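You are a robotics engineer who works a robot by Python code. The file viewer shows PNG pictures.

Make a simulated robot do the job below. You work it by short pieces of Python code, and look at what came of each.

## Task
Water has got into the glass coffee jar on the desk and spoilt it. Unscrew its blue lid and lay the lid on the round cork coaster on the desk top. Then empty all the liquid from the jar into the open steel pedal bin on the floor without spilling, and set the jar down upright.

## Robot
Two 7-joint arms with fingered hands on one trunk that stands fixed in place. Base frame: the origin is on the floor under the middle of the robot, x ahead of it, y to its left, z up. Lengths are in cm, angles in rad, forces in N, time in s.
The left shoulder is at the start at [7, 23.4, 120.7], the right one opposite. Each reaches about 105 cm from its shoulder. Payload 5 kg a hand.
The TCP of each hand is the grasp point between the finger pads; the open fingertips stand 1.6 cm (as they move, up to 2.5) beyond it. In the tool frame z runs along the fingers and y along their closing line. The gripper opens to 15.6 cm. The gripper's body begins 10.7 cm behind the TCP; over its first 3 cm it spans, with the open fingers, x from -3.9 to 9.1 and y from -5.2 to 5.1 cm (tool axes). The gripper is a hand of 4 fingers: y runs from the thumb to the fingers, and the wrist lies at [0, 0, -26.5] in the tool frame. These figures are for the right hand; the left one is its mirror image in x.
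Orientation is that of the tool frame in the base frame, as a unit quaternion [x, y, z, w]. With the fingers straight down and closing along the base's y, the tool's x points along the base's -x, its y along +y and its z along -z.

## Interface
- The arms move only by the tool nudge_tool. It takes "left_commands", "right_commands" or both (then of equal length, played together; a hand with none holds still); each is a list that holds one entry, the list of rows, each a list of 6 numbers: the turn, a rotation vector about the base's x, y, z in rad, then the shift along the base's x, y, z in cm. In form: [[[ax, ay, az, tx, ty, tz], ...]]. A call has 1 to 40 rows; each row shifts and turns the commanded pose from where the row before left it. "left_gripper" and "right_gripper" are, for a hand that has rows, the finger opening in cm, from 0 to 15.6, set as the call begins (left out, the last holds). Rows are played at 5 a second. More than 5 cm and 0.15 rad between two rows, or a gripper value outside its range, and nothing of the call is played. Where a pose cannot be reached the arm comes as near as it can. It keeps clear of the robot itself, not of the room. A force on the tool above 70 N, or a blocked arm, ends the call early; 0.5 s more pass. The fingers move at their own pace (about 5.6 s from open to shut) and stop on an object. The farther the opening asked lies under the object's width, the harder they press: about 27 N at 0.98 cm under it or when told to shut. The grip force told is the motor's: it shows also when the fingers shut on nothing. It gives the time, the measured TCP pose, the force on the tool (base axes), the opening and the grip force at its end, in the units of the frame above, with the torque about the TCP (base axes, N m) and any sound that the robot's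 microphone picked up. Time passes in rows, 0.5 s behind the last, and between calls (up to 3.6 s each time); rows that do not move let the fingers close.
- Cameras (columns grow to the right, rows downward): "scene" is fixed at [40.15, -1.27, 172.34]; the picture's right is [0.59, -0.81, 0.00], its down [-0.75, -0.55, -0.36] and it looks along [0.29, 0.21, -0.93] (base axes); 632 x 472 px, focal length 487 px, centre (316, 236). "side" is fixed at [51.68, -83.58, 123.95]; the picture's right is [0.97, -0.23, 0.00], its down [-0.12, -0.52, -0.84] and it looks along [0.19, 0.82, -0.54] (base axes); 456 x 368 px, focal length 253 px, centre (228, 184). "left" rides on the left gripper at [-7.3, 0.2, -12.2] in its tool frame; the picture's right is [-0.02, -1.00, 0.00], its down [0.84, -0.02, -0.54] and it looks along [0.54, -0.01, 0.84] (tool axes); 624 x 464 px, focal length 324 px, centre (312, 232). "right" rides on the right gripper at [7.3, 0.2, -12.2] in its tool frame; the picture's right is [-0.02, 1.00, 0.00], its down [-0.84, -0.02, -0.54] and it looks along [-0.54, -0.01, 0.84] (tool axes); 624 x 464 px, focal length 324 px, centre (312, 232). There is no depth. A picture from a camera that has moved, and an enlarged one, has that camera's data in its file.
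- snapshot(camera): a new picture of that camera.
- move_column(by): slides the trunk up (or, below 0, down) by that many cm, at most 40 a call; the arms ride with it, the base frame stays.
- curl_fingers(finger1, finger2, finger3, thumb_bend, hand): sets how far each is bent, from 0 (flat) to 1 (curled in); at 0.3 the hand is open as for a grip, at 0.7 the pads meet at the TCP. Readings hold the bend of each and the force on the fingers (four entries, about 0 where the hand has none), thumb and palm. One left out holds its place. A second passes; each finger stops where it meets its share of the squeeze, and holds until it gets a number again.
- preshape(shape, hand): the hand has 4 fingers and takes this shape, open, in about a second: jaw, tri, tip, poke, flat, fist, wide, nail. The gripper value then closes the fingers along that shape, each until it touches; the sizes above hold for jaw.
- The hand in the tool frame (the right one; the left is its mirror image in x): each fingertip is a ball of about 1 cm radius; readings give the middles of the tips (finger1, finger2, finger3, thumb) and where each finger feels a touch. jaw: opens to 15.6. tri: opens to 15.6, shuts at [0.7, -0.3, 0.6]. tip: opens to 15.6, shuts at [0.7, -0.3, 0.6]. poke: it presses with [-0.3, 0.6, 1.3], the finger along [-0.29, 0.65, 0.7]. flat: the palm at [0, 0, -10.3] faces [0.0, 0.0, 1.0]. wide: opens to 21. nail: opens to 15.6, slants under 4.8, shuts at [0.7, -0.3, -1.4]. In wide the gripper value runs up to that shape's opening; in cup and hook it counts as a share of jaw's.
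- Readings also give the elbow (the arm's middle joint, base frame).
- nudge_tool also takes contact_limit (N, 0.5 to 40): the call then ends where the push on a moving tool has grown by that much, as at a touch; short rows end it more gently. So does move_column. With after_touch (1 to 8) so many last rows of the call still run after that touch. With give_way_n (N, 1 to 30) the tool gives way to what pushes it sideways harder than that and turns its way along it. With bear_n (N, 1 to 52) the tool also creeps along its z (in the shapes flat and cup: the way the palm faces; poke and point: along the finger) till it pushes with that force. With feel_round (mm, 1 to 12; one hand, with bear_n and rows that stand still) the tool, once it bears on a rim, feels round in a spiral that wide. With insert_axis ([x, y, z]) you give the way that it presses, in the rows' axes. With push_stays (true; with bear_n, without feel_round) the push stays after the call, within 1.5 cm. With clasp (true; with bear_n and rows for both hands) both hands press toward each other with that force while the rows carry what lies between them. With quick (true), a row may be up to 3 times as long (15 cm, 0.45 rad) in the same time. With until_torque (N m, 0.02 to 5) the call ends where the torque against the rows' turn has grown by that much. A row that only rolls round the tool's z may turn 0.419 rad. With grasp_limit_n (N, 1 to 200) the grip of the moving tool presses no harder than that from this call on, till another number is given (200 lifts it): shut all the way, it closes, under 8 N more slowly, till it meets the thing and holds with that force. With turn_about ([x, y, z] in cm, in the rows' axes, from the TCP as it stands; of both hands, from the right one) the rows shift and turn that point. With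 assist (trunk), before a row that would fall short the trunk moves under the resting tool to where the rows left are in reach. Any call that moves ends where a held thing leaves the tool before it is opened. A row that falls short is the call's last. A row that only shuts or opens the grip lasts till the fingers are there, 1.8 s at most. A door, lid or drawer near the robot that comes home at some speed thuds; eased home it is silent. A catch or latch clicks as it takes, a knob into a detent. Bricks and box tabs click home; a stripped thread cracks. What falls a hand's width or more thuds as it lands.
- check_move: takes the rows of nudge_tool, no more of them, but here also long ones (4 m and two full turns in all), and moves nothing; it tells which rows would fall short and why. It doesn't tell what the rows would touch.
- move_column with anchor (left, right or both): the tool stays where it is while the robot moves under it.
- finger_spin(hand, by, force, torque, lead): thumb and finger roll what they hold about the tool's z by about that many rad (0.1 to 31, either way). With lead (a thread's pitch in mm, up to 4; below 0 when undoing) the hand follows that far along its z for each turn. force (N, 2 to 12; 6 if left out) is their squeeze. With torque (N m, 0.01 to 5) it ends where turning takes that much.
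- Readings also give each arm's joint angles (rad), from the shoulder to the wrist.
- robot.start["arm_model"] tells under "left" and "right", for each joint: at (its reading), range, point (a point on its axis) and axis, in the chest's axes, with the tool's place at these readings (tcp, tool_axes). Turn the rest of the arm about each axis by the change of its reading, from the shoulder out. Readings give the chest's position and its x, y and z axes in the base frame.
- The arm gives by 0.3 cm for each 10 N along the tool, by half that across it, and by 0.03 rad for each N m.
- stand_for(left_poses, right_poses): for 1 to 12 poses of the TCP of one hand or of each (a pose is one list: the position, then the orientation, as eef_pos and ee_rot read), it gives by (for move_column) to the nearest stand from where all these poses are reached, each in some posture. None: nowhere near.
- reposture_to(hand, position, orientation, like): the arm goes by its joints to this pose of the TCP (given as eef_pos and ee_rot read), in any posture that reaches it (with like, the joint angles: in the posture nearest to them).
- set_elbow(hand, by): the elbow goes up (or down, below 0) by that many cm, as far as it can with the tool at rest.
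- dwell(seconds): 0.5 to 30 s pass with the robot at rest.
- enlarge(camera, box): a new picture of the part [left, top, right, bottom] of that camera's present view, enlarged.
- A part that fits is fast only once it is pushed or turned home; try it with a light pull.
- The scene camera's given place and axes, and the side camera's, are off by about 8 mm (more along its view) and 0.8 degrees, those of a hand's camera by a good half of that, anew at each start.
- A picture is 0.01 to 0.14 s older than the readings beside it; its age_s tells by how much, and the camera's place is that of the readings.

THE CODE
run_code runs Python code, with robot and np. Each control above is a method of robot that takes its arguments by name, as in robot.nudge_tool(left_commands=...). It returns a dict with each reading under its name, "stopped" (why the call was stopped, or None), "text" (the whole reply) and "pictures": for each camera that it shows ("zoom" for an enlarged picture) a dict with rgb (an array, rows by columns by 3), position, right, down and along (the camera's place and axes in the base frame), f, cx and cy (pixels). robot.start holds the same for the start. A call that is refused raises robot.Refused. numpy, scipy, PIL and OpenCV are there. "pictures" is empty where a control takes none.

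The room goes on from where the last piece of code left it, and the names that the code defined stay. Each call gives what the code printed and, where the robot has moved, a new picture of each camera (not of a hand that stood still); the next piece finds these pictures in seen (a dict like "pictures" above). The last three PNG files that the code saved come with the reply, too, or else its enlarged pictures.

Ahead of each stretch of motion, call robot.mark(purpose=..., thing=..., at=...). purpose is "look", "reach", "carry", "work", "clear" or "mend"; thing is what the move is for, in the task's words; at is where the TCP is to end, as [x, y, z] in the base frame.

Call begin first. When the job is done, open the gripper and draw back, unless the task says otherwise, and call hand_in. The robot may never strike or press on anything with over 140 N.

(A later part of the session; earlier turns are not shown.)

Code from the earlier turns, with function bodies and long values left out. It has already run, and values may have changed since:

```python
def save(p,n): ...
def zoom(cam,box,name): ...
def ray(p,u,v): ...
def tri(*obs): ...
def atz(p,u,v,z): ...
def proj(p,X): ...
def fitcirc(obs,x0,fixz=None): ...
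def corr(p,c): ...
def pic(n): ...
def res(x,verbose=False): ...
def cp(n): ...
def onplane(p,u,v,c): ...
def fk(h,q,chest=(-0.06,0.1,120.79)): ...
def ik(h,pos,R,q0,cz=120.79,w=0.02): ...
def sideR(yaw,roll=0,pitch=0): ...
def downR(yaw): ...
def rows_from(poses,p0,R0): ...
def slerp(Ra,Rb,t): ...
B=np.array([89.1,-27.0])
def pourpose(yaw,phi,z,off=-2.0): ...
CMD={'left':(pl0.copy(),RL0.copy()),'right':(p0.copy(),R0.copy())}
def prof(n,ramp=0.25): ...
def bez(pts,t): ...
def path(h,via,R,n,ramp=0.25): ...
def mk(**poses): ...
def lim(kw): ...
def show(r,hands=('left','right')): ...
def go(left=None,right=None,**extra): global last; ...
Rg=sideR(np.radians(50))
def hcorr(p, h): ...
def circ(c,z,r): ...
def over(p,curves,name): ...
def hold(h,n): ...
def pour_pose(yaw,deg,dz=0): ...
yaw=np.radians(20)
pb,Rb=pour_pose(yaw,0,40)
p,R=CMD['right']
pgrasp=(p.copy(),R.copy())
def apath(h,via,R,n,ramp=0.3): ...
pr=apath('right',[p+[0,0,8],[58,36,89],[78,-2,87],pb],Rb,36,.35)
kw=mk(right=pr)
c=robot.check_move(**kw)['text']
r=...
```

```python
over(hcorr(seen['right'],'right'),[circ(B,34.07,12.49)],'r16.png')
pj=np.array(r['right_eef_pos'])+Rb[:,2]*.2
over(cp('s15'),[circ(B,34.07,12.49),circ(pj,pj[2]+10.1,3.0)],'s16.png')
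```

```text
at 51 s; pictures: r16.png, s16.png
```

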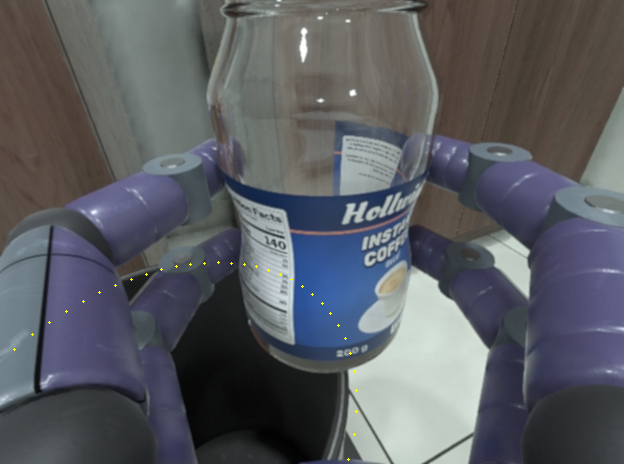

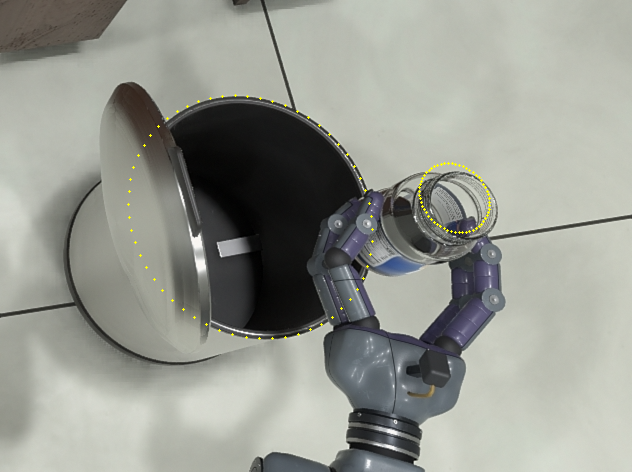

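```python
steps=[2,4,6,7.5,7.5,7.5,7,6,5,4,3,2.5,2]+[1.5]*26+[1]
degs=np.cumsum(steps);print(len(degs),degs[-1])
pp=[pour_pose(yaw,d) for d in degs]
kw=mk(right=pp);lim(kw);c=robot.check_move(**kw)['text'];print(c)
if 'every row is in reach' in c:
    robot.mark(purpose='work',thing='liquid from the jar into the steel pedal bin',at=list(map(float,pour_pose(yaw,150)[0])))
    r=go(None,pp)
    zoom('scene',[400,250,620,420],'s17');zoom('side',[205,200,365,340],'d17')
```

```text
40 104.0
right_commands 40 max rot 0.131 max shift 0.29
every row is in reach
right fingertips at the last pose, as now bent (base frame): [[92.5, -34.0, 50.7], [93.9, -38.0, 51.8], [94.7, -40.1, 43.2], [93.2, -36.0, 42.2]]
t 59.7 stopped None chest [0.13, 0.02, 80.88]
left {'eef_pos': [33.2, 46.91, 69.85], 'ee_rot': [0.858, 0.512, 0.044, 0.007], 'wrist_force': [-0.2, -0.1, 0.0], 'wrist_torque': [0.01, -0.01, 0.04], 'grip_width': 7.65, 'grasp_force': 0.1, 'shape': 'jaw', 'bend': [0.51, 0.51, 0.5, 0.5], 'finger forces': [0.0, 0.1, 0.0, 0.0, 0.0, 0.1], 'fingertips': [[-2.19, 4.75, 0.55], [2.16, 4.75, 0.65], [2.15, -4.73, 0.54], [-2.21, -4.82, 0.61]], 'joint angles': [1.648, 2.077, -1.218, 2.196, -1.391, 1.854, 2.786], 'elbow': [-7.48, 55.49, 80.91]}
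right {'eef_pos': [93.1, -37.35, 47.07], 'ee_rot': [0.333, 0.622, 0.527, 0.474], 'wrist_force': [-0.1, -1.3, -4.2], 'wrist_torque': [-0.01, 0.01, 0.01], 'grip_width': 6.88, 'grasp_force': 27.2, 'shape': 'jaw', 'bend': [0.53, 0.52, 0.52, 0.52], 'finger forces': [26.0, 24.8, 26.0, 0.0, 28.5, 0.0], 'fingertips': [[2.19, 4.42, 0.57], [-2.22, 4.51, 0.63], [-2.28, -4.56, 0.63], [2.29, -4.44, 0.55]], 'touch': [[2.24, 3.84, 0.61], [-2.31, 3.77, 0.67], [-2.29, -3.91, 0.67], [2.35, -3.81, 0.67]], 'joint angles': [1.152, 0.81, -1.773, 1.054, 1.431, 0.588, -0.136], 'elbow': [30.86, -46.35, 69.71]}
right joints allow a turn about the tool's z of [3.142, -2.967]
s17 {'position': array([ 40.15,  -1.27, 172.34]), 'right': array([ 0.5931, -0.8051,  0.    ]), 'down': array([-0.752 , -0.5539, -0.3572]), 'along': array([ 0.2876,  0.2119, -0.934 ]), 'f': 1352.3, 'cx': -222.6, 'cy': -38.9, 'age_s': 0.114} (472, 632, 3)
d17 {'position': array([ 51.68, -83.58, 123.95]), 'right': array([ 0.973 , -0.2307,  0.    ]), 'down': array([-0.1237, -0.5217, -0.8441]), 'along': array([ 0.1947,  0.8214, -0.5361]), 'f': 665.9, 'cx': 78.2, 'cy': -42.1, 'age_s': 0.112} (368, 456, 3)
at 60 s; pictures: scene, right, side, s17.png, d17.png
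```

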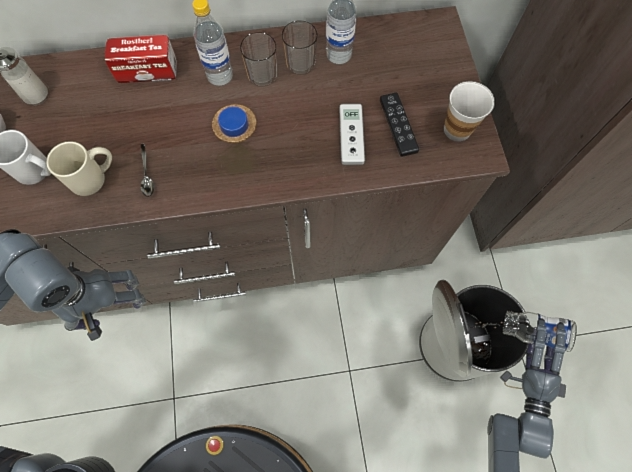

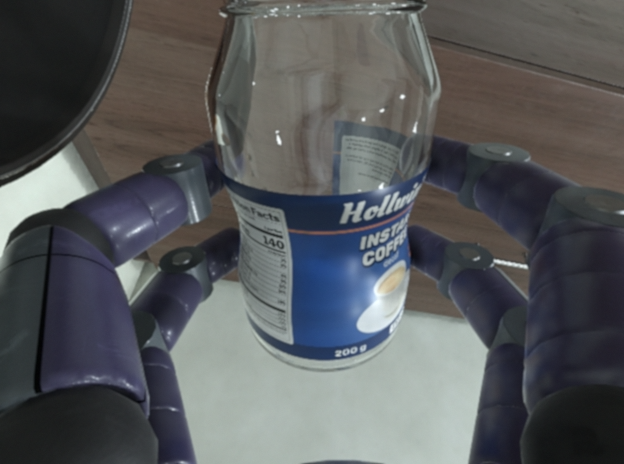

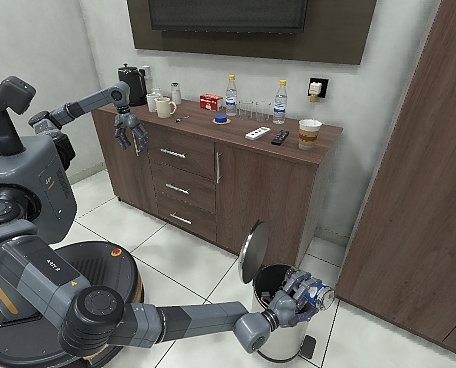

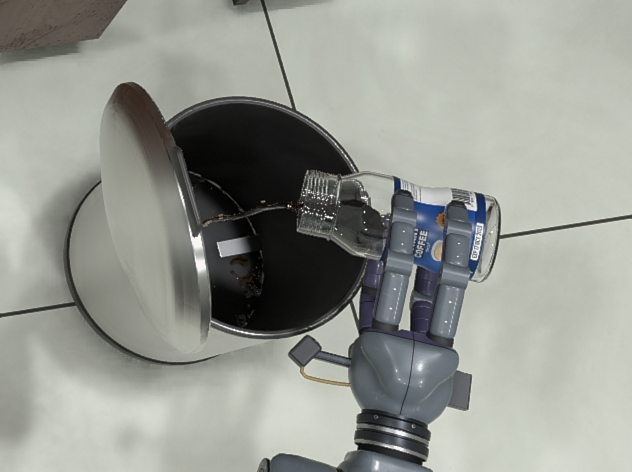

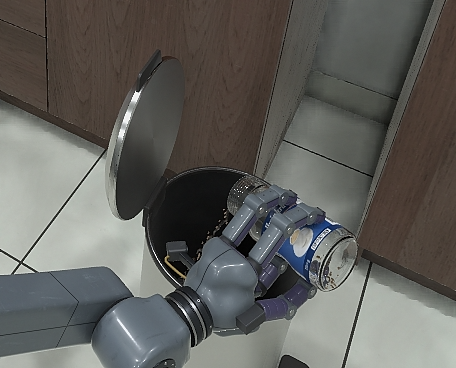

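```python
degs=104+46*prof(18,.25)
pp=[pour_pose(yaw,d) for d in degs];pp+= [pp[-1]]*14
kw=mk(right=pp);lim(kw);c=robot.check_move(**kw)['text'];print(c)
if 'every row is in reach' in c:
    robot.mark(purpose='work',thing='liquid from the jar into the steel pedal bin',at=list(map(float,pp[-1][0])))
    r=go(None,pp)
    zoom('scene',[440,270,590,390],'s18');zoom('side',[235,245,345,335],'d18')
```

```text
right_commands 32 max rot 0.059 max shift 0.6
every row is in reach
right fingertips at the last pose, as now bent (base frame): [[89.7, -26.3, 49.7], [90.4, -28.3, 53.5], [93.0, -35.6, 49.0], [92.3, -33.5, 45.3]]
t 70.1 stopped None chest [0.13, 0.02, 80.84]
left {'eef_pos': [33.2, 46.91, 69.85], 'ee_rot': [0.858, 0.512, 0.044, 0.007], 'wrist_force': [0.2, 0.1, -0.4], 'mean force': [-0.03, -0.12, -0.07], 'wrist_torque': [-0.02, -0.05, 0.04], 'grip_width': 7.65, 'grasp_force': 0.1, 'shape': 'jaw', 'bend': [0.51, 0.51, 0.5, 0.5], 'finger forces': [0.1, 0.0, 0.0, 0.0, 0.0, 0.0], 'fingertips': [[-2.19, 4.75, 0.55], [2.16, 4.75, 0.65], [2.15, -4.73, 0.54], [-2.21, -4.82, 0.61]], 'joint angles': [1.648, 2.077, -1.216, 2.196, -1.391, 1.854, 2.786], 'elbow': [-7.25, 55.57, 80.98]}
right {'eef_pos': [90.62, -31.34, 49.4], 'ee_rot': [0.062, 0.703, 0.3, 0.642], 'wrist_force': [-0.2, 0.6, -3.6], 'mean force': [-0.05, 0.02, -3.61], 'wrist_torque': [0.0, -0.03, -0.01], 'grip_width': 6.88, 'grasp_force': 26.7, 'shape': 'jaw', 'bend': [0.53, 0.52, 0.52, 0.52], 'finger forces': [26.4, 25.6, 26.1, 0.0, 27.7, 0.0], 'fingertips': [[2.19, 4.42, 0.57], [-2.22, 4.51, 0.63], [-2.28, -4.56, 0.63], [2.13, -4.29, 0.68]], 'touch': [[2.21, 3.8, 0.6], [-2.36, 3.86, 0.64], [-2.29, -3.81, 0.56], [2.28, -3.64, 0.64]], 'joint angles': [1.126, 0.909, -1.625, 1.347, 1.693, 0.476, -1.33], 'elbow': [28.81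, -48.95, 70.38]}
right joints allow a turn about the tool's z of [4.363, -1.745]
s18 {'position': array([ 40.15,  -1.27, 172.34]), 'right': array([ 0.5931, -0.8051,  0.    ]), 'down': array([-0.752 , -0.5539, -0.3572]), 'along': array([ 0.2876,  0.2119, -0.934 ]), 'f': 1915.7, 'cx': -466.7, 'cy': -133.7, 'age_s': 0.107} (472, 632, 3)
d18 {'position': array([ 51.68, -83.58, 123.95]), 'right': array([ 0.973 , -0.2307,  0.    ]), 'down': array([-0.1237, -0.5217, -0.8441]), 'along': array([ 0.1947,  0.8214, -0.5361]), 'f': 1035.9, 'cx': -25.5, 'cy': -249.4, 'age_s': 0.105} (368, 456, 3)
at 70 s; pictures: scene, right, side, s18.png, d18.png
```

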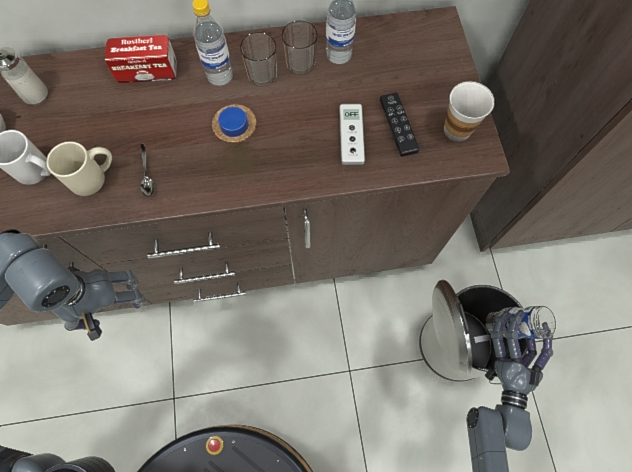

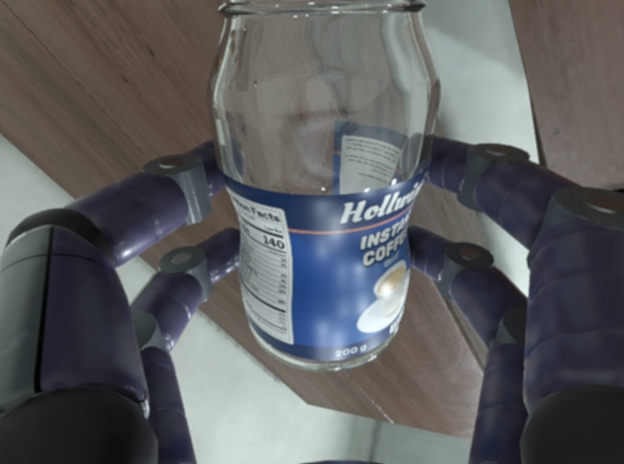

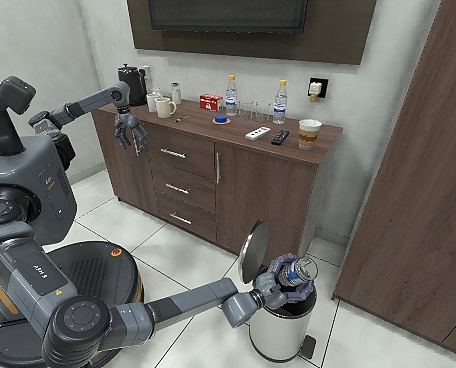

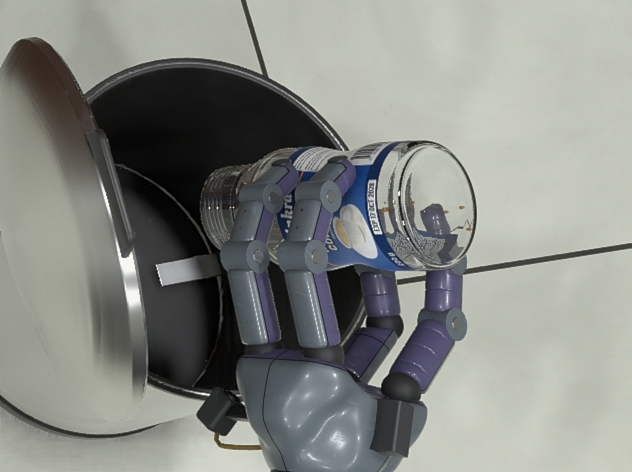

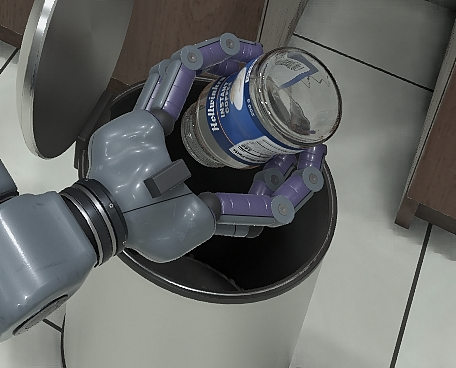

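```python
zoom('right',[170,0,470,220],'r19');zoom('scene',[470,295,530,345],'s19')
```

```text
r19 {'position': array([ 78.05, -31.61,  43.07]), 'right': array([-0.2921,  0.8016,  0.5217]), 'down': array([-0.3629, -0.5976,  0.715 ]), 'along': array([0.8848, 0.0195, 0.4655]), 'f': 675.0, 'cx': 295.4, 'cy': 482.6, 'age_s': 0.102} (464, 624, 3)
s19 {'position': array([ 40.15,  -1.27, 172.34]), 'right': array([ 0.5931, -0.8051,  0.    ]), 'down': array([-0.752 , -0.5539, -0.3572]), 'along': array([ 0.2876,  0.2119, -0.934 ]), 'f': 4597.7, 'cx': -1421.0, 'cy': -557.0, 'age_s': 0.11} (472, 632, 3)
at 71 s; pictures: r19.png, s19.png
```

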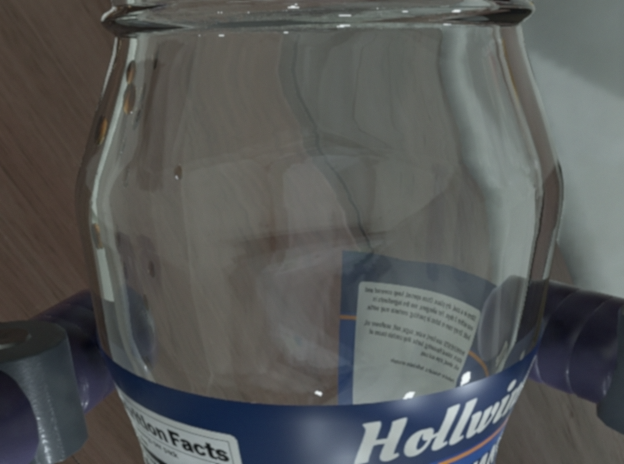

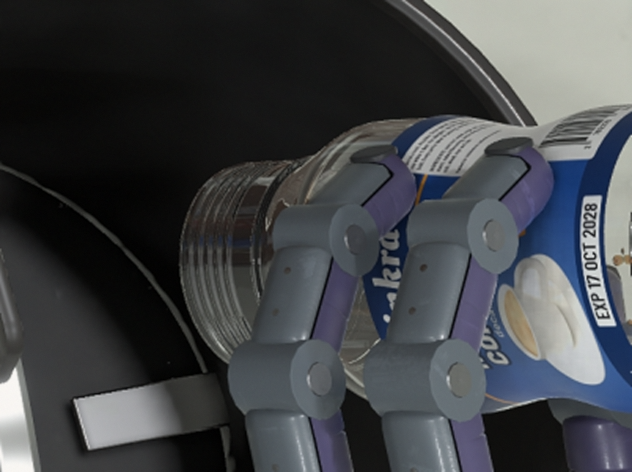

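```python
degs=150*(1-prof(18,.3))
pp=[pour_pose(yaw,max(d,0)) for d in degs]
kw=mk(right=pp);lim(kw);c=robot.check_move(**kw)['text'];print(c)
assert 'every row is in reach' in c
robot.mark(purpose='work',thing='glass coffee jar',at=list(map(float,pp[-1][0])))
r=go(None,pp);assert not r['stopped']
pset=pgrasp[0].copy()
robot.mark(purpose='carry',thing='glass coffee jar',at=list(map(float,pset)))
r=robot.move_column(by=40);last=r;show(r);assert not r['stopped']
for h in CMD: CMD[h]=(CMD[h][0]+[0,0,40],CMD[h][1])
pr=apath('right',[[78,-2,87],[58,36,89],pset+[0,0,8],pset+[0,0,.9]],Rg,32,.3)
kw=mk(right=pr);lim(kw);c=robot.check_move(**mk(right=pr+[(pset-[0,0,.3],Rg)]))['text'];print(c)
assert 'every row is in reach' in c
r=go(None,pr)
```

```text
right_commands 18 max rot 0.207 max shift 1.6
every row is in reach
right fingertips at the last pose, as now bent (base frame): [[94.9, -40.7, 48.6], [94.9, -40.8, 44.2], [91.8, -32.3, 44.2], [91.9, -32.5, 48.6]]
Traceback (most recent call last):
  File "code31", line 7, in <module>
    r=go(None,pp);assert not r['stopped']
  File "code10", line 26, in go
    kw=mk(left=left,right=right);r=robot.nudge_tool(**kw,**extra);last=r
                                   ~~~~~~~~~~~~~~~~^^^^^^^^^^^^^^
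Refused: row 5 steps farther than a row can; nothing moved
at 71 s; pictures: scene, side
```

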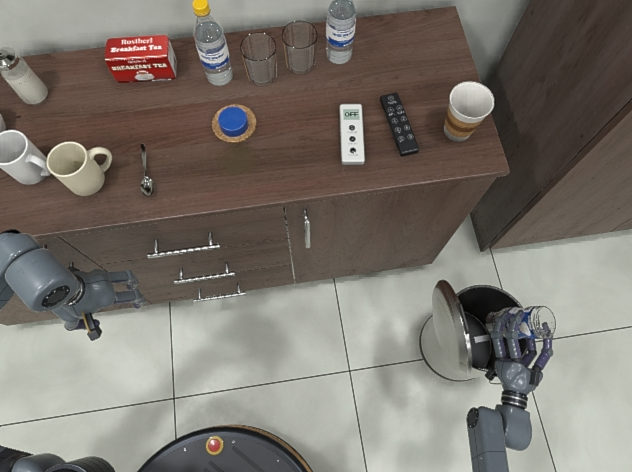

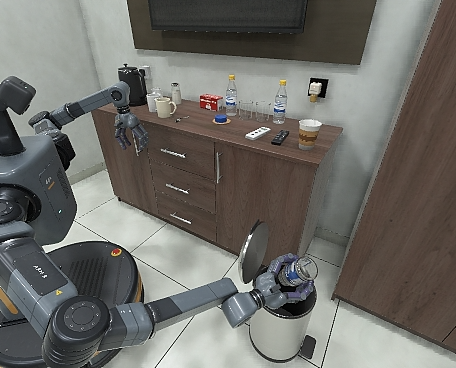

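```python
degs=150*(1-prof(23,.2))
pp=[pour_pose(yaw,max(d,0)) for d in degs]
kw=mk(right=pp);lim(kw);c=robot.check_move(**kw)['text'];print(c)
assert 'every row is in reach' in c
robot.mark(purpose='work',thing='glass coffee jar',at=list(map(float,pp[-1][0])))
r=go(None,pp);assert not r['stopped']
pset=pgrasp[0].copy()
robot.mark(purpose='carry',thing='glass coffee jar',at=list(map(float,pset)))
r=robot.move_column(by=40);last=r;show(r);assert not r['stopped']
for h in CMD: CMD[h]=(CMD[h][0]+[0,0,40],CMD[h][1])
pr=apath('right',[[78,-2,87],[58,36,89],pset+[0,0,8],pset+[0,0,.9]],Rg,32,.3)
kw=mk(right=pr);lim(kw);c=robot.check_move(**mk(right=pr+[(pset-[0,0,.3],Rg)]))['text'];print(c)
assert 'every row is in reach' in c
r=go(None,pr)
```

```text
right_commands 23 max rot 0.142 max shift 1.3
every row is in reach
right fingertips at the last pose, as now bent (base frame): [[94.9, -40.7, 48.6], [94.9, -40.8, 44.2], [91.8, -32.3, 44.2], [91.9, -32.5, 48.6]]
t 75.9 stopped None chest [0.12, 0.02, 80.86]
left {'eef_pos': [33.19, 46.9, 69.87], 'ee_rot': [0.858, 0.512, 0.044, 0.007], 'wrist_force': [0.6, 0.1, -0.5], 'wrist_torque': [-0.01, 0.0, -0.02], 'grip_width': 7.65, 'grasp_force': 0.1, 'shape': 'jaw', 'bend': [0.51, 0.51, 0.5, 0.5], 'finger forces': [0.0, 0.1, 0.0, 0.0, 0.0, 0.0], 'fingertips': [[-2.19, 4.75, 0.55], [2.16, 4.75, 0.65], [2.15, -4.73, 0.54], [-2.21, -4.82, 0.61]], 'joint angles': [1.648, 2.077, -1.216, 2.196, -1.391, 1.854, 2.786], 'elbow': [-7.25, 55.57, 80.98]}
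right {'eef_pos': [92.65, -37.01, 46.27], 'ee_rot': [0.696, 0.123, 0.697, -0.123], 'wrist_force': [0.2, 0.6, -3.5], 'wrist_torque': [0.03, 0.02, 0.0], 'grip_width': 6.87, 'grasp_force': 27.3, 'shape': 'jaw', 'bend': [0.53, 0.52, 0.52, 0.52], 'finger forces': [27.1, 25.8, 25.4, 0.0, 27.4, 0.0], 'fingertips': [[2.19, 4.42, 0.57], [-2.22, 4.51, 0.63], [-2.26, -4.45, 0.6], [2.13, -4.29, 0.68]], 'touch': [[2.34, 3.81, 0.63], [-2.39, 3.95, 0.59], [-2.29, -3.79, 0.63], [2.32, -3.73, 0.54]], 'joint angles': [1.173, 0.805, -1.824, 1.065, 1.482, 0.607, 1.651], 'elbow': [31.3, -46.37, 69.83]}
right joints allow a turn about the tool's z of [1.222, -4.712]
t 81.9 stopped None chest [0.04, -0.1, 120.96]
left {'eef_pos': [33.27, 46.88, 109.76], 'ee_rot': [0.858, 0.512, 0.044, 0.007], 'wrist_force': [0.2, -0.1, -0.3], 'wrist_torque': [0.02, 0.02, 0.03], 'grip_width': 7.65, 'grasp_force': 0.0, 'shape': 'jaw', 'bend': [0.51, 0.51, 0.5, 0.5], 'finger forces': [0.0, 0.0, 0.0, 0.0, 0.0, 0.1], 'fingertips': [[-2.19, 4.75, 0.55], [2.16, 4.75, 0.65], [2.15, -4.73, 0.54], [-2.21, -4.82, 0.61]], 'joint angles': [1.651, 2.079, -1.222, 2.196, -1.393, 1.854, 2.784], 'elbow': [-7.41, 55.47, 120.76]}
right {'eef_pos': [92.67, -36.82, 86.16], 'ee_rot': [0.696, 0.123, 0.697, -0.122], 'wrist_force': [-0.4, 0.6, -3.5], 'wrist_torque': [0.01, 0.01, -0.01], 'grip_width': 6.87, 'grasp_force': 27.1, 'shape': 'jaw', 'bend': [0.53, 0.52, 0.52, 0.52], 'finger forces': [27.1, 25.7, 25.4, 0.1, 27.5, 0.1], 'fingertips': [[2.19, 4.42, 0.57], [-2.22, 4.51, 0.63], [-2.26, -4.45, 0.6], [2.13, -4.29, 0.68]], 'touch': [[2.31, 3.72, 0.57], [-2.38, 3.88, 0.6], [-2.27, -3.92, 0.61], [2.31, -3.74, 0.59]], 'joint angles': [1.182, 0.801, -1.843, 1.063, 1.496, 0.616, 1.648], 'elbow': [31.46, -46.54, 109.85]}
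right_commands 32 max rot 0.023 max shift 4.04
every row is in reach
right fingertips at the last pose, as now bent (base frame): [[66.7, 43.2, 85.9], [66.7, 43.1, 81.5], [59.9, 48.8, 81.5], [60.0, 48.8, 85.9]]
t 88.6 stopped None chest [0.1, -0.04, 120.93]
left {'eef_pos': [33.23, 46.92, 109.75], 'ee_rot': [0.858, 0.512, 0.044, 0.007], 'wrist_force': [-0.1, -0.1, 0.5], 'wrist_torque': [-0.04, 0.02, -0.02], 'grip_width': 7.65, 'grasp_force': 0.0, 'shape': 'jaw', 'bend': [0.51, 0.51, 0.5, 0.5], 'finger forces': [0.1, 0.0, 0.0, 0.0, 0.1, 0.1], 'fingertips': [[-2.19, 4.75, 0.55], [2.16, 4.75, 0.65], [2.15, -4.73, 0.54], [-2.21, -4.82, 0.61]], 'joint angles': [1.651, 2.079, -1.22, 2.197, -1.393, 1.854, 2.786], 'elbow': [-7.41, 55.47, 120.76]}
right {'eef_pos': [62.82, 45.56, 85.12], 'ee_rot': [0.641, 0.3, 0.641, -0.298], 'wrist_force': [0.4, -0.8, -4.1], 'wrist_torque': [0.02, 0.0, 0.01], 'grip_width': 6.87, 'grasp_force': 27.0, 'shape': 'jaw', 'bend': [0.53, 0.52, 0.52, 0.52], 'finger forces': [26.9, 25.8, 25.3, 0.1, 27.4, 0.1], 'fingertips': [[2.19, 4.42, 0.57], [-2.22, 4.51, 0.63], [-2.26, -4.45, 0.6], [2.13, -4.29, 0.68]], 'touch': [[2.27, 3.78, 0.59], [-2.23, 3.92, 0.61], [-2.22, -3.74, 0.67], [2.34, -3.65, 0.56]], 'joint angles': [1.042, -0.216, -1.752, 1.126, 2.316, 0.628, 0.449], 'elbow': [35.58, -12.81, 103.63]}
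right joints allow a turn about the tool's z of [1.745, -1.571]
at 89 s; pictures: scene, right, left, side
```

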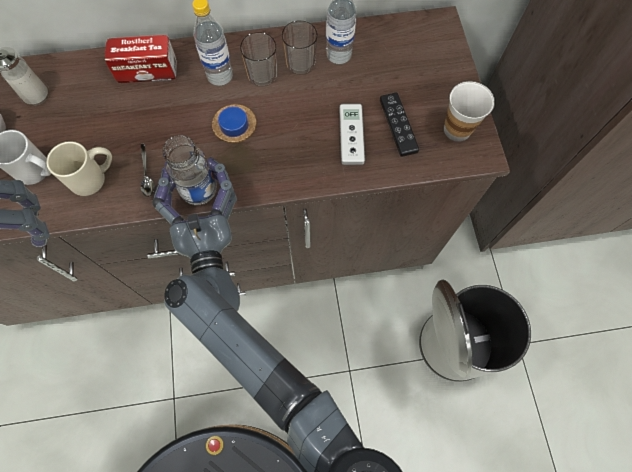

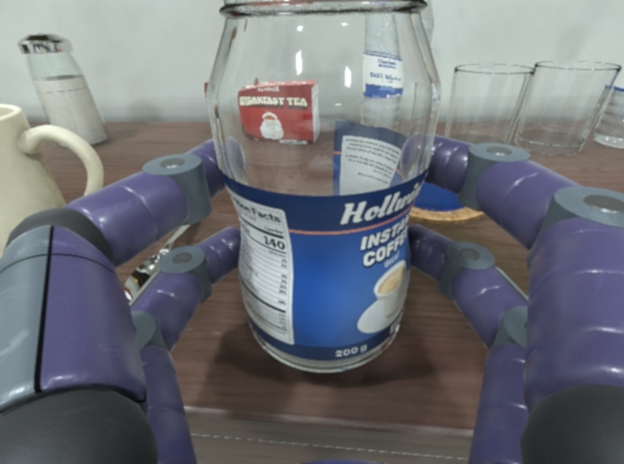

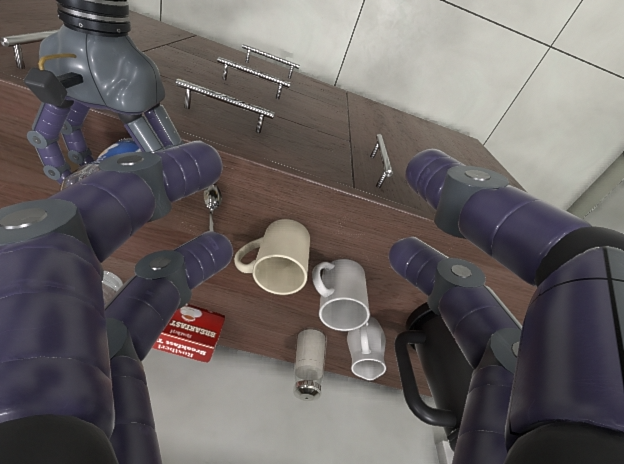

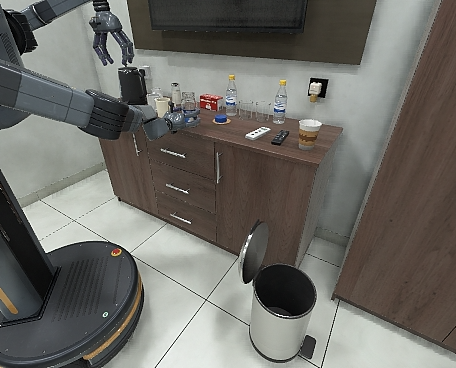

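```python
p,R=CMD['right']
robot.mark(purpose='carry',thing='glass coffee jar',at=list(map(float,pset)))
r=go(None,[(p-[0,0,d],R) for d in np.cumsum([.25,.25,.2,.15,.12,.12,.12,.12,.12])],contact_limit=4)
if r['right_eef_pos'][2]<84.5 and r['right_wrist_force'][2]>-2.2:
    p,R=CMD['right'];back=p-Rg[:,2]*17+[0,0,5]
    pr=path('right',[p-Rg[:,2]*9,back],None,10,.4)
    kw=mk(right=pr);lim(kw);c=robot.check_move(**kw)['text'];print(c)
    robot.mark(purpose='clear',thing='glass coffee jar',at=list(map(float,back)))
    r=go(None,hold('right',1),right_gripper=11)
    if r['right_grip_width']>9.8 and 'every row is in reach' in c:
        r=go(None,pr,right_gripper=12)
    zoom('side',[160,85,250,140],'d20');zoom('scene',[130,90,270,220],'s20');zoom('scene',[390,250,570,400],'s21')
```

```text
t 90.6 stopped stopped in row 8 (right hand): the force on the tool changed by as much as was asked; the commanded pose now lies on the row's line, as far along as the tool got chest [0.08, -0.05, 120.92]
left {'eef_pos': [33.15, 46.93, 109.84], 'ee_rot': [0.858, 0.512, 0.044, 0.007], 'wrist_force': [0.5, -0.7, 0.5], 'wrist_torque': [-0.06, 0.01, 0.0], 'grip_width': 7.65, 'grasp_force': 0.0, 'shape': 'jaw', 'bend': [0.51, 0.51, 0.5, 0.5], 'finger forces': [0.0, 0.1, 0.0, 0.0, 0.0, 0.0], 'fingertips': [[-2.19, 4.75, 0.55], [2.16, 4.75, 0.65], [2.15, -4.73, 0.54], [-2.21, -4.82, 0.61]], 'joint angles': [1.649, 2.079, -1.22, 2.197, -1.393, 1.854, 2.786], 'elbow': [-7.41, 55.47, 120.76]}
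right {'eef_pos': [62.84, 45.51, 84.16], 'ee_rot': [0.641, 0.299, 0.641, -0.298], 'wrist_force': [0.1, 0.3, -1.4], 'wrist_torque': [0.0, 0.0, -0.04], 'grip_width': 6.87, 'grasp_force': 27.2, 'shape': 'jaw', 'bend': [0.53, 0.52, 0.52, 0.52], 'finger forces': [26.7, 26.2, 25.7, 0.0, 26.9, 0.1], 'fingertips': [[2.19, 4.42, 0.57], [-2.22, 4.51, 0.63], [-2.26, -4.45, 0.6], [2.13, -4.29, 0.68]], 'touch': [[2.27, 3.77, 0.64], [-2.29, 3.93, 0.68], [-2.29, -3.83, 0.57], [2.26, -3.72, 0.53]], 'joint angles': [1.023, -0.227, -1.752, 1.1, 2.283, 0.621, 0.469], 'elbow': [35.41, -12.09, 102.73]}
right joints allow a turn about the tool's z of [1.745, -1.571]
stopped in row 8 (right hand) the force on the tool changed by as much as was asked; the commanded pose now lies on the row's line, as far along as the tool got
right_commands 10 max rot 0.0 max shift 2.97
every row is in reach
right fingertips at the last pose, as now bent (base frame): [[55.7, 30.2, 91.2], [55.8, 30.1, 86.8], [49.0, 35.8, 86.8], [49.1, 35.8, 91.2]]
t 92.1 stopped None chest [0.07, -0.07, 120.92]
left {'eef_pos': [33.13, 46.91, 109.85], 'ee_rot': [0.858, 0.512, 0.044, 0.007], 'wrist_force': [0.4, -0.3, -0.2], 'mean force': [-0.16, 0.08, 0.05], 'wrist_torque': [0.01, 0.0, -0.01], 'grip_width': 7.65, 'grasp_force': 0.0, 'shape': 'jaw', 'bend': [0.51, 0.51, 0.5, 0.5], 'finger forces': [0.0, 0.0, 0.0, 0.0, 0.0, 0.0], 'fingertips': [[-2.19, 4.75, 0.55], [2.16, 4.75, 0.65], [2.15, -4.73, 0.54], [-2.21, -4.82, 0.61]], 'joint angles': [1.649, 2.079, -1.22, 2.197, -1.393, 1.854, 2.786], 'elbow': [-7.41, 55.47, 120.76]}
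right {'eef_pos': [62.81, 45.53, 84.13], 'ee_rot': [0.641, 0.3, 0.641, -0.297], 'wrist_force': [0.4, -0.5, 0.1], 'mean force': [0.1, -0.34, -0.66], 'wrist_torque': [-0.02, -0.03, 0.01], 'grip_width': 10.69, 'grasp_force': 0.0, 'shape': 'jaw', 'bend': [0.42, 0.42, 0.42, 0.43], 'finger forces': [0.1, 0.0, 0.0, 0.1, 0.1, 0.1], 'fingertips': [[2.21, 6.35, 0.55], [-2.21, 6.45, 0.61], [-2.22, -6.37, 0.69], [2.18, -6.5, 0.61]], 'joint angles': [1.021, -0.227, -1.754, 1.096, 2.279, 0.621, 0.471], 'elbow': [35.41, -12.09, 102.73]}
right joints allow a turn about the tool's z of [1.745, -1.571]
t 94.6 stopped None chest [0.06, -0.07, 120.95]
left {'eef_pos': [33.13, 46.91, 109.86], 'ee_rot': [0.858, 0.512, 0.044, 0.007], 'wrist_force': [0.1, 0.1, -0.5], 'wrist_torque': [-0.01, -0.02, -0.02], 'grip_width': 7.65, 'grasp_force': 0.2, 'shape': 'jaw', 'bend': [0.51, 0.51, 0.5, 0.5], 'finger forces': [0.0, 0.0, 0.1, 0.0, 0.0, 0.1], 'fingertips': [[-2.19, 4.75, 0.55], [2.16, 4.75, 0.65], [2.15, -4.73, 0.54], [-2.21, -4.82, 0.61]], 'joint angles': [1.649, 2.079, -1.222, 2.197, -1.393, 1.854, 2.786], 'elbow': [-7.63, 55.7, 120.82]}
right {'eef_pos': [51.92, 32.44, 89.05], 'ee_rot': [0.642, 0.299, 0.641, -0.297], 'wrist_force': [-0.2, -0.3, -0.3], 'wrist_torque': [0.0, -0.02, 0.02], 'grip_width': 11.55, 'grasp_force': 0.1, 'shape': 'jaw', 'bend': [0.4, 0.39, 0.4, 0.41], 'finger forces': [0.0, 0.0, 0.0, 0.0, 0.1, 0.0], 'fingertips': [[2.2, 6.89, 0.56], [-2.19, 7.02, 0.59], [-2.23, -6.9, 0.69], [2.18, -6.89, 0.67]], 'joint angles': [1.108, 0.223, -1.808, 1.861, 2.464, 0.881, 0.218], 'elbow': [37.83, -28.09, 104.8]}
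right joints allow a turn about the tool's z of [4.014, -3.84]
d20 {'position': array([ 51.68, -83.58, 123.95]), 'right': array([ 0.973 , -0.2307,  0.    ]), 'down': array([-0.1237, -0.5217, -0.8441]), 'along': array([ 0.1947,  0.8214, -0.5361]), 'f': 1283.6, 'cx': 344.5, 'cy': 546.3, 'age_s': 0.107} (368, 456, 3)
s20 {'position': array([ 40.15,  -1.27, 172.34]), 'right': array([ 0.5931, -0.8051,  0.    ]), 'down': array([-0.752 , -0.5539, -0.3572]), 'along': array([ 0.2876,  0.2119, -0.934 ]), 'f': 1768.3, 'cx': 737.2, 'cy': 530.1, 'age_s': 0.089} (472, 632, 3)
s21 {'position': array([ 40.15,  -1.27, 172.34]), 'right': array([ 0.5931, -0.8051,  0.    ]), 'down': array([-0.752 , -0.5539, -0.3572]), 'along': array([ 0.2876,  0.2119, -0.934 ]), 'f': 1532.6, 'cx': -200.1, 'cy': -44.1, 'age_s': 0.089} (472, 632, 3)
at 95 s; pictures: scene, right, side, d20.png, s20.png, s21.png
```

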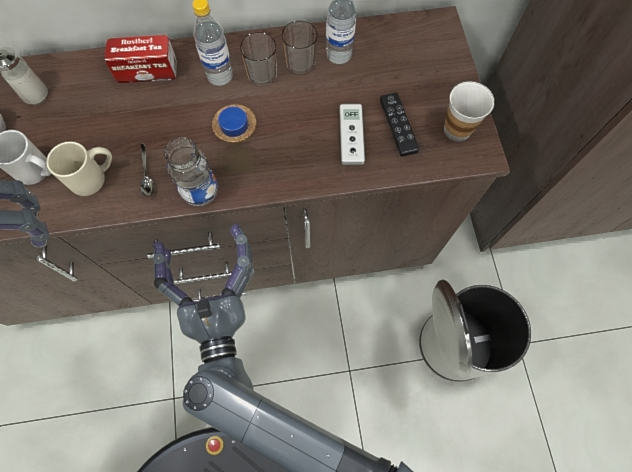

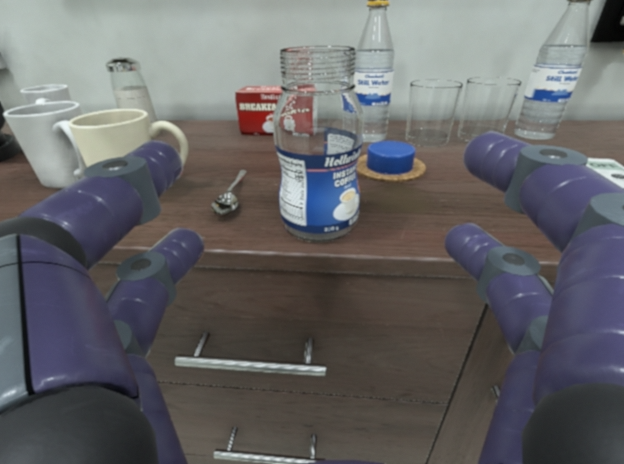

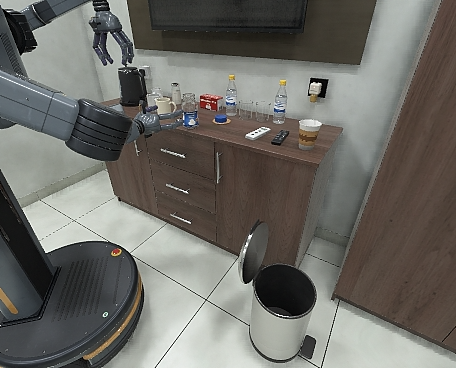

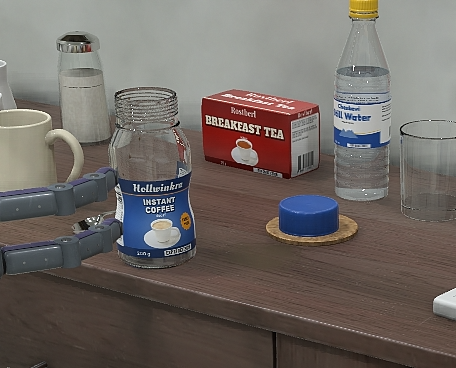

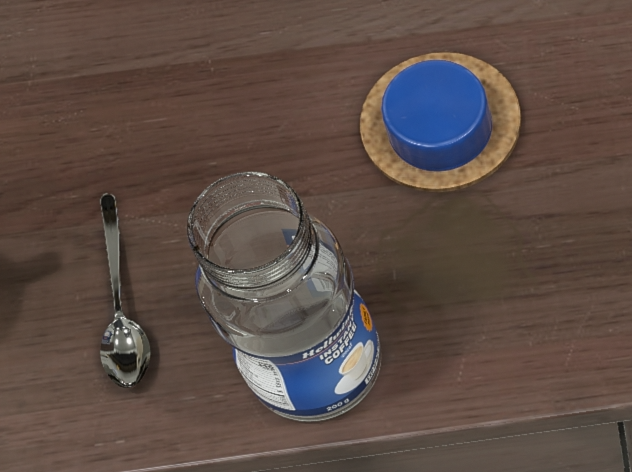

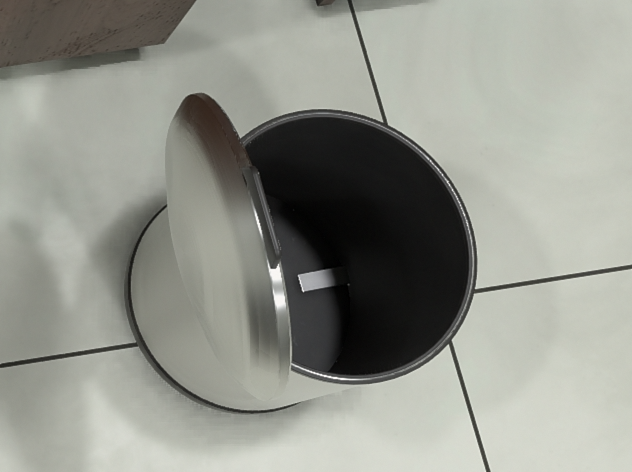

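Request:
hand_in()

```text
Handed in.
```

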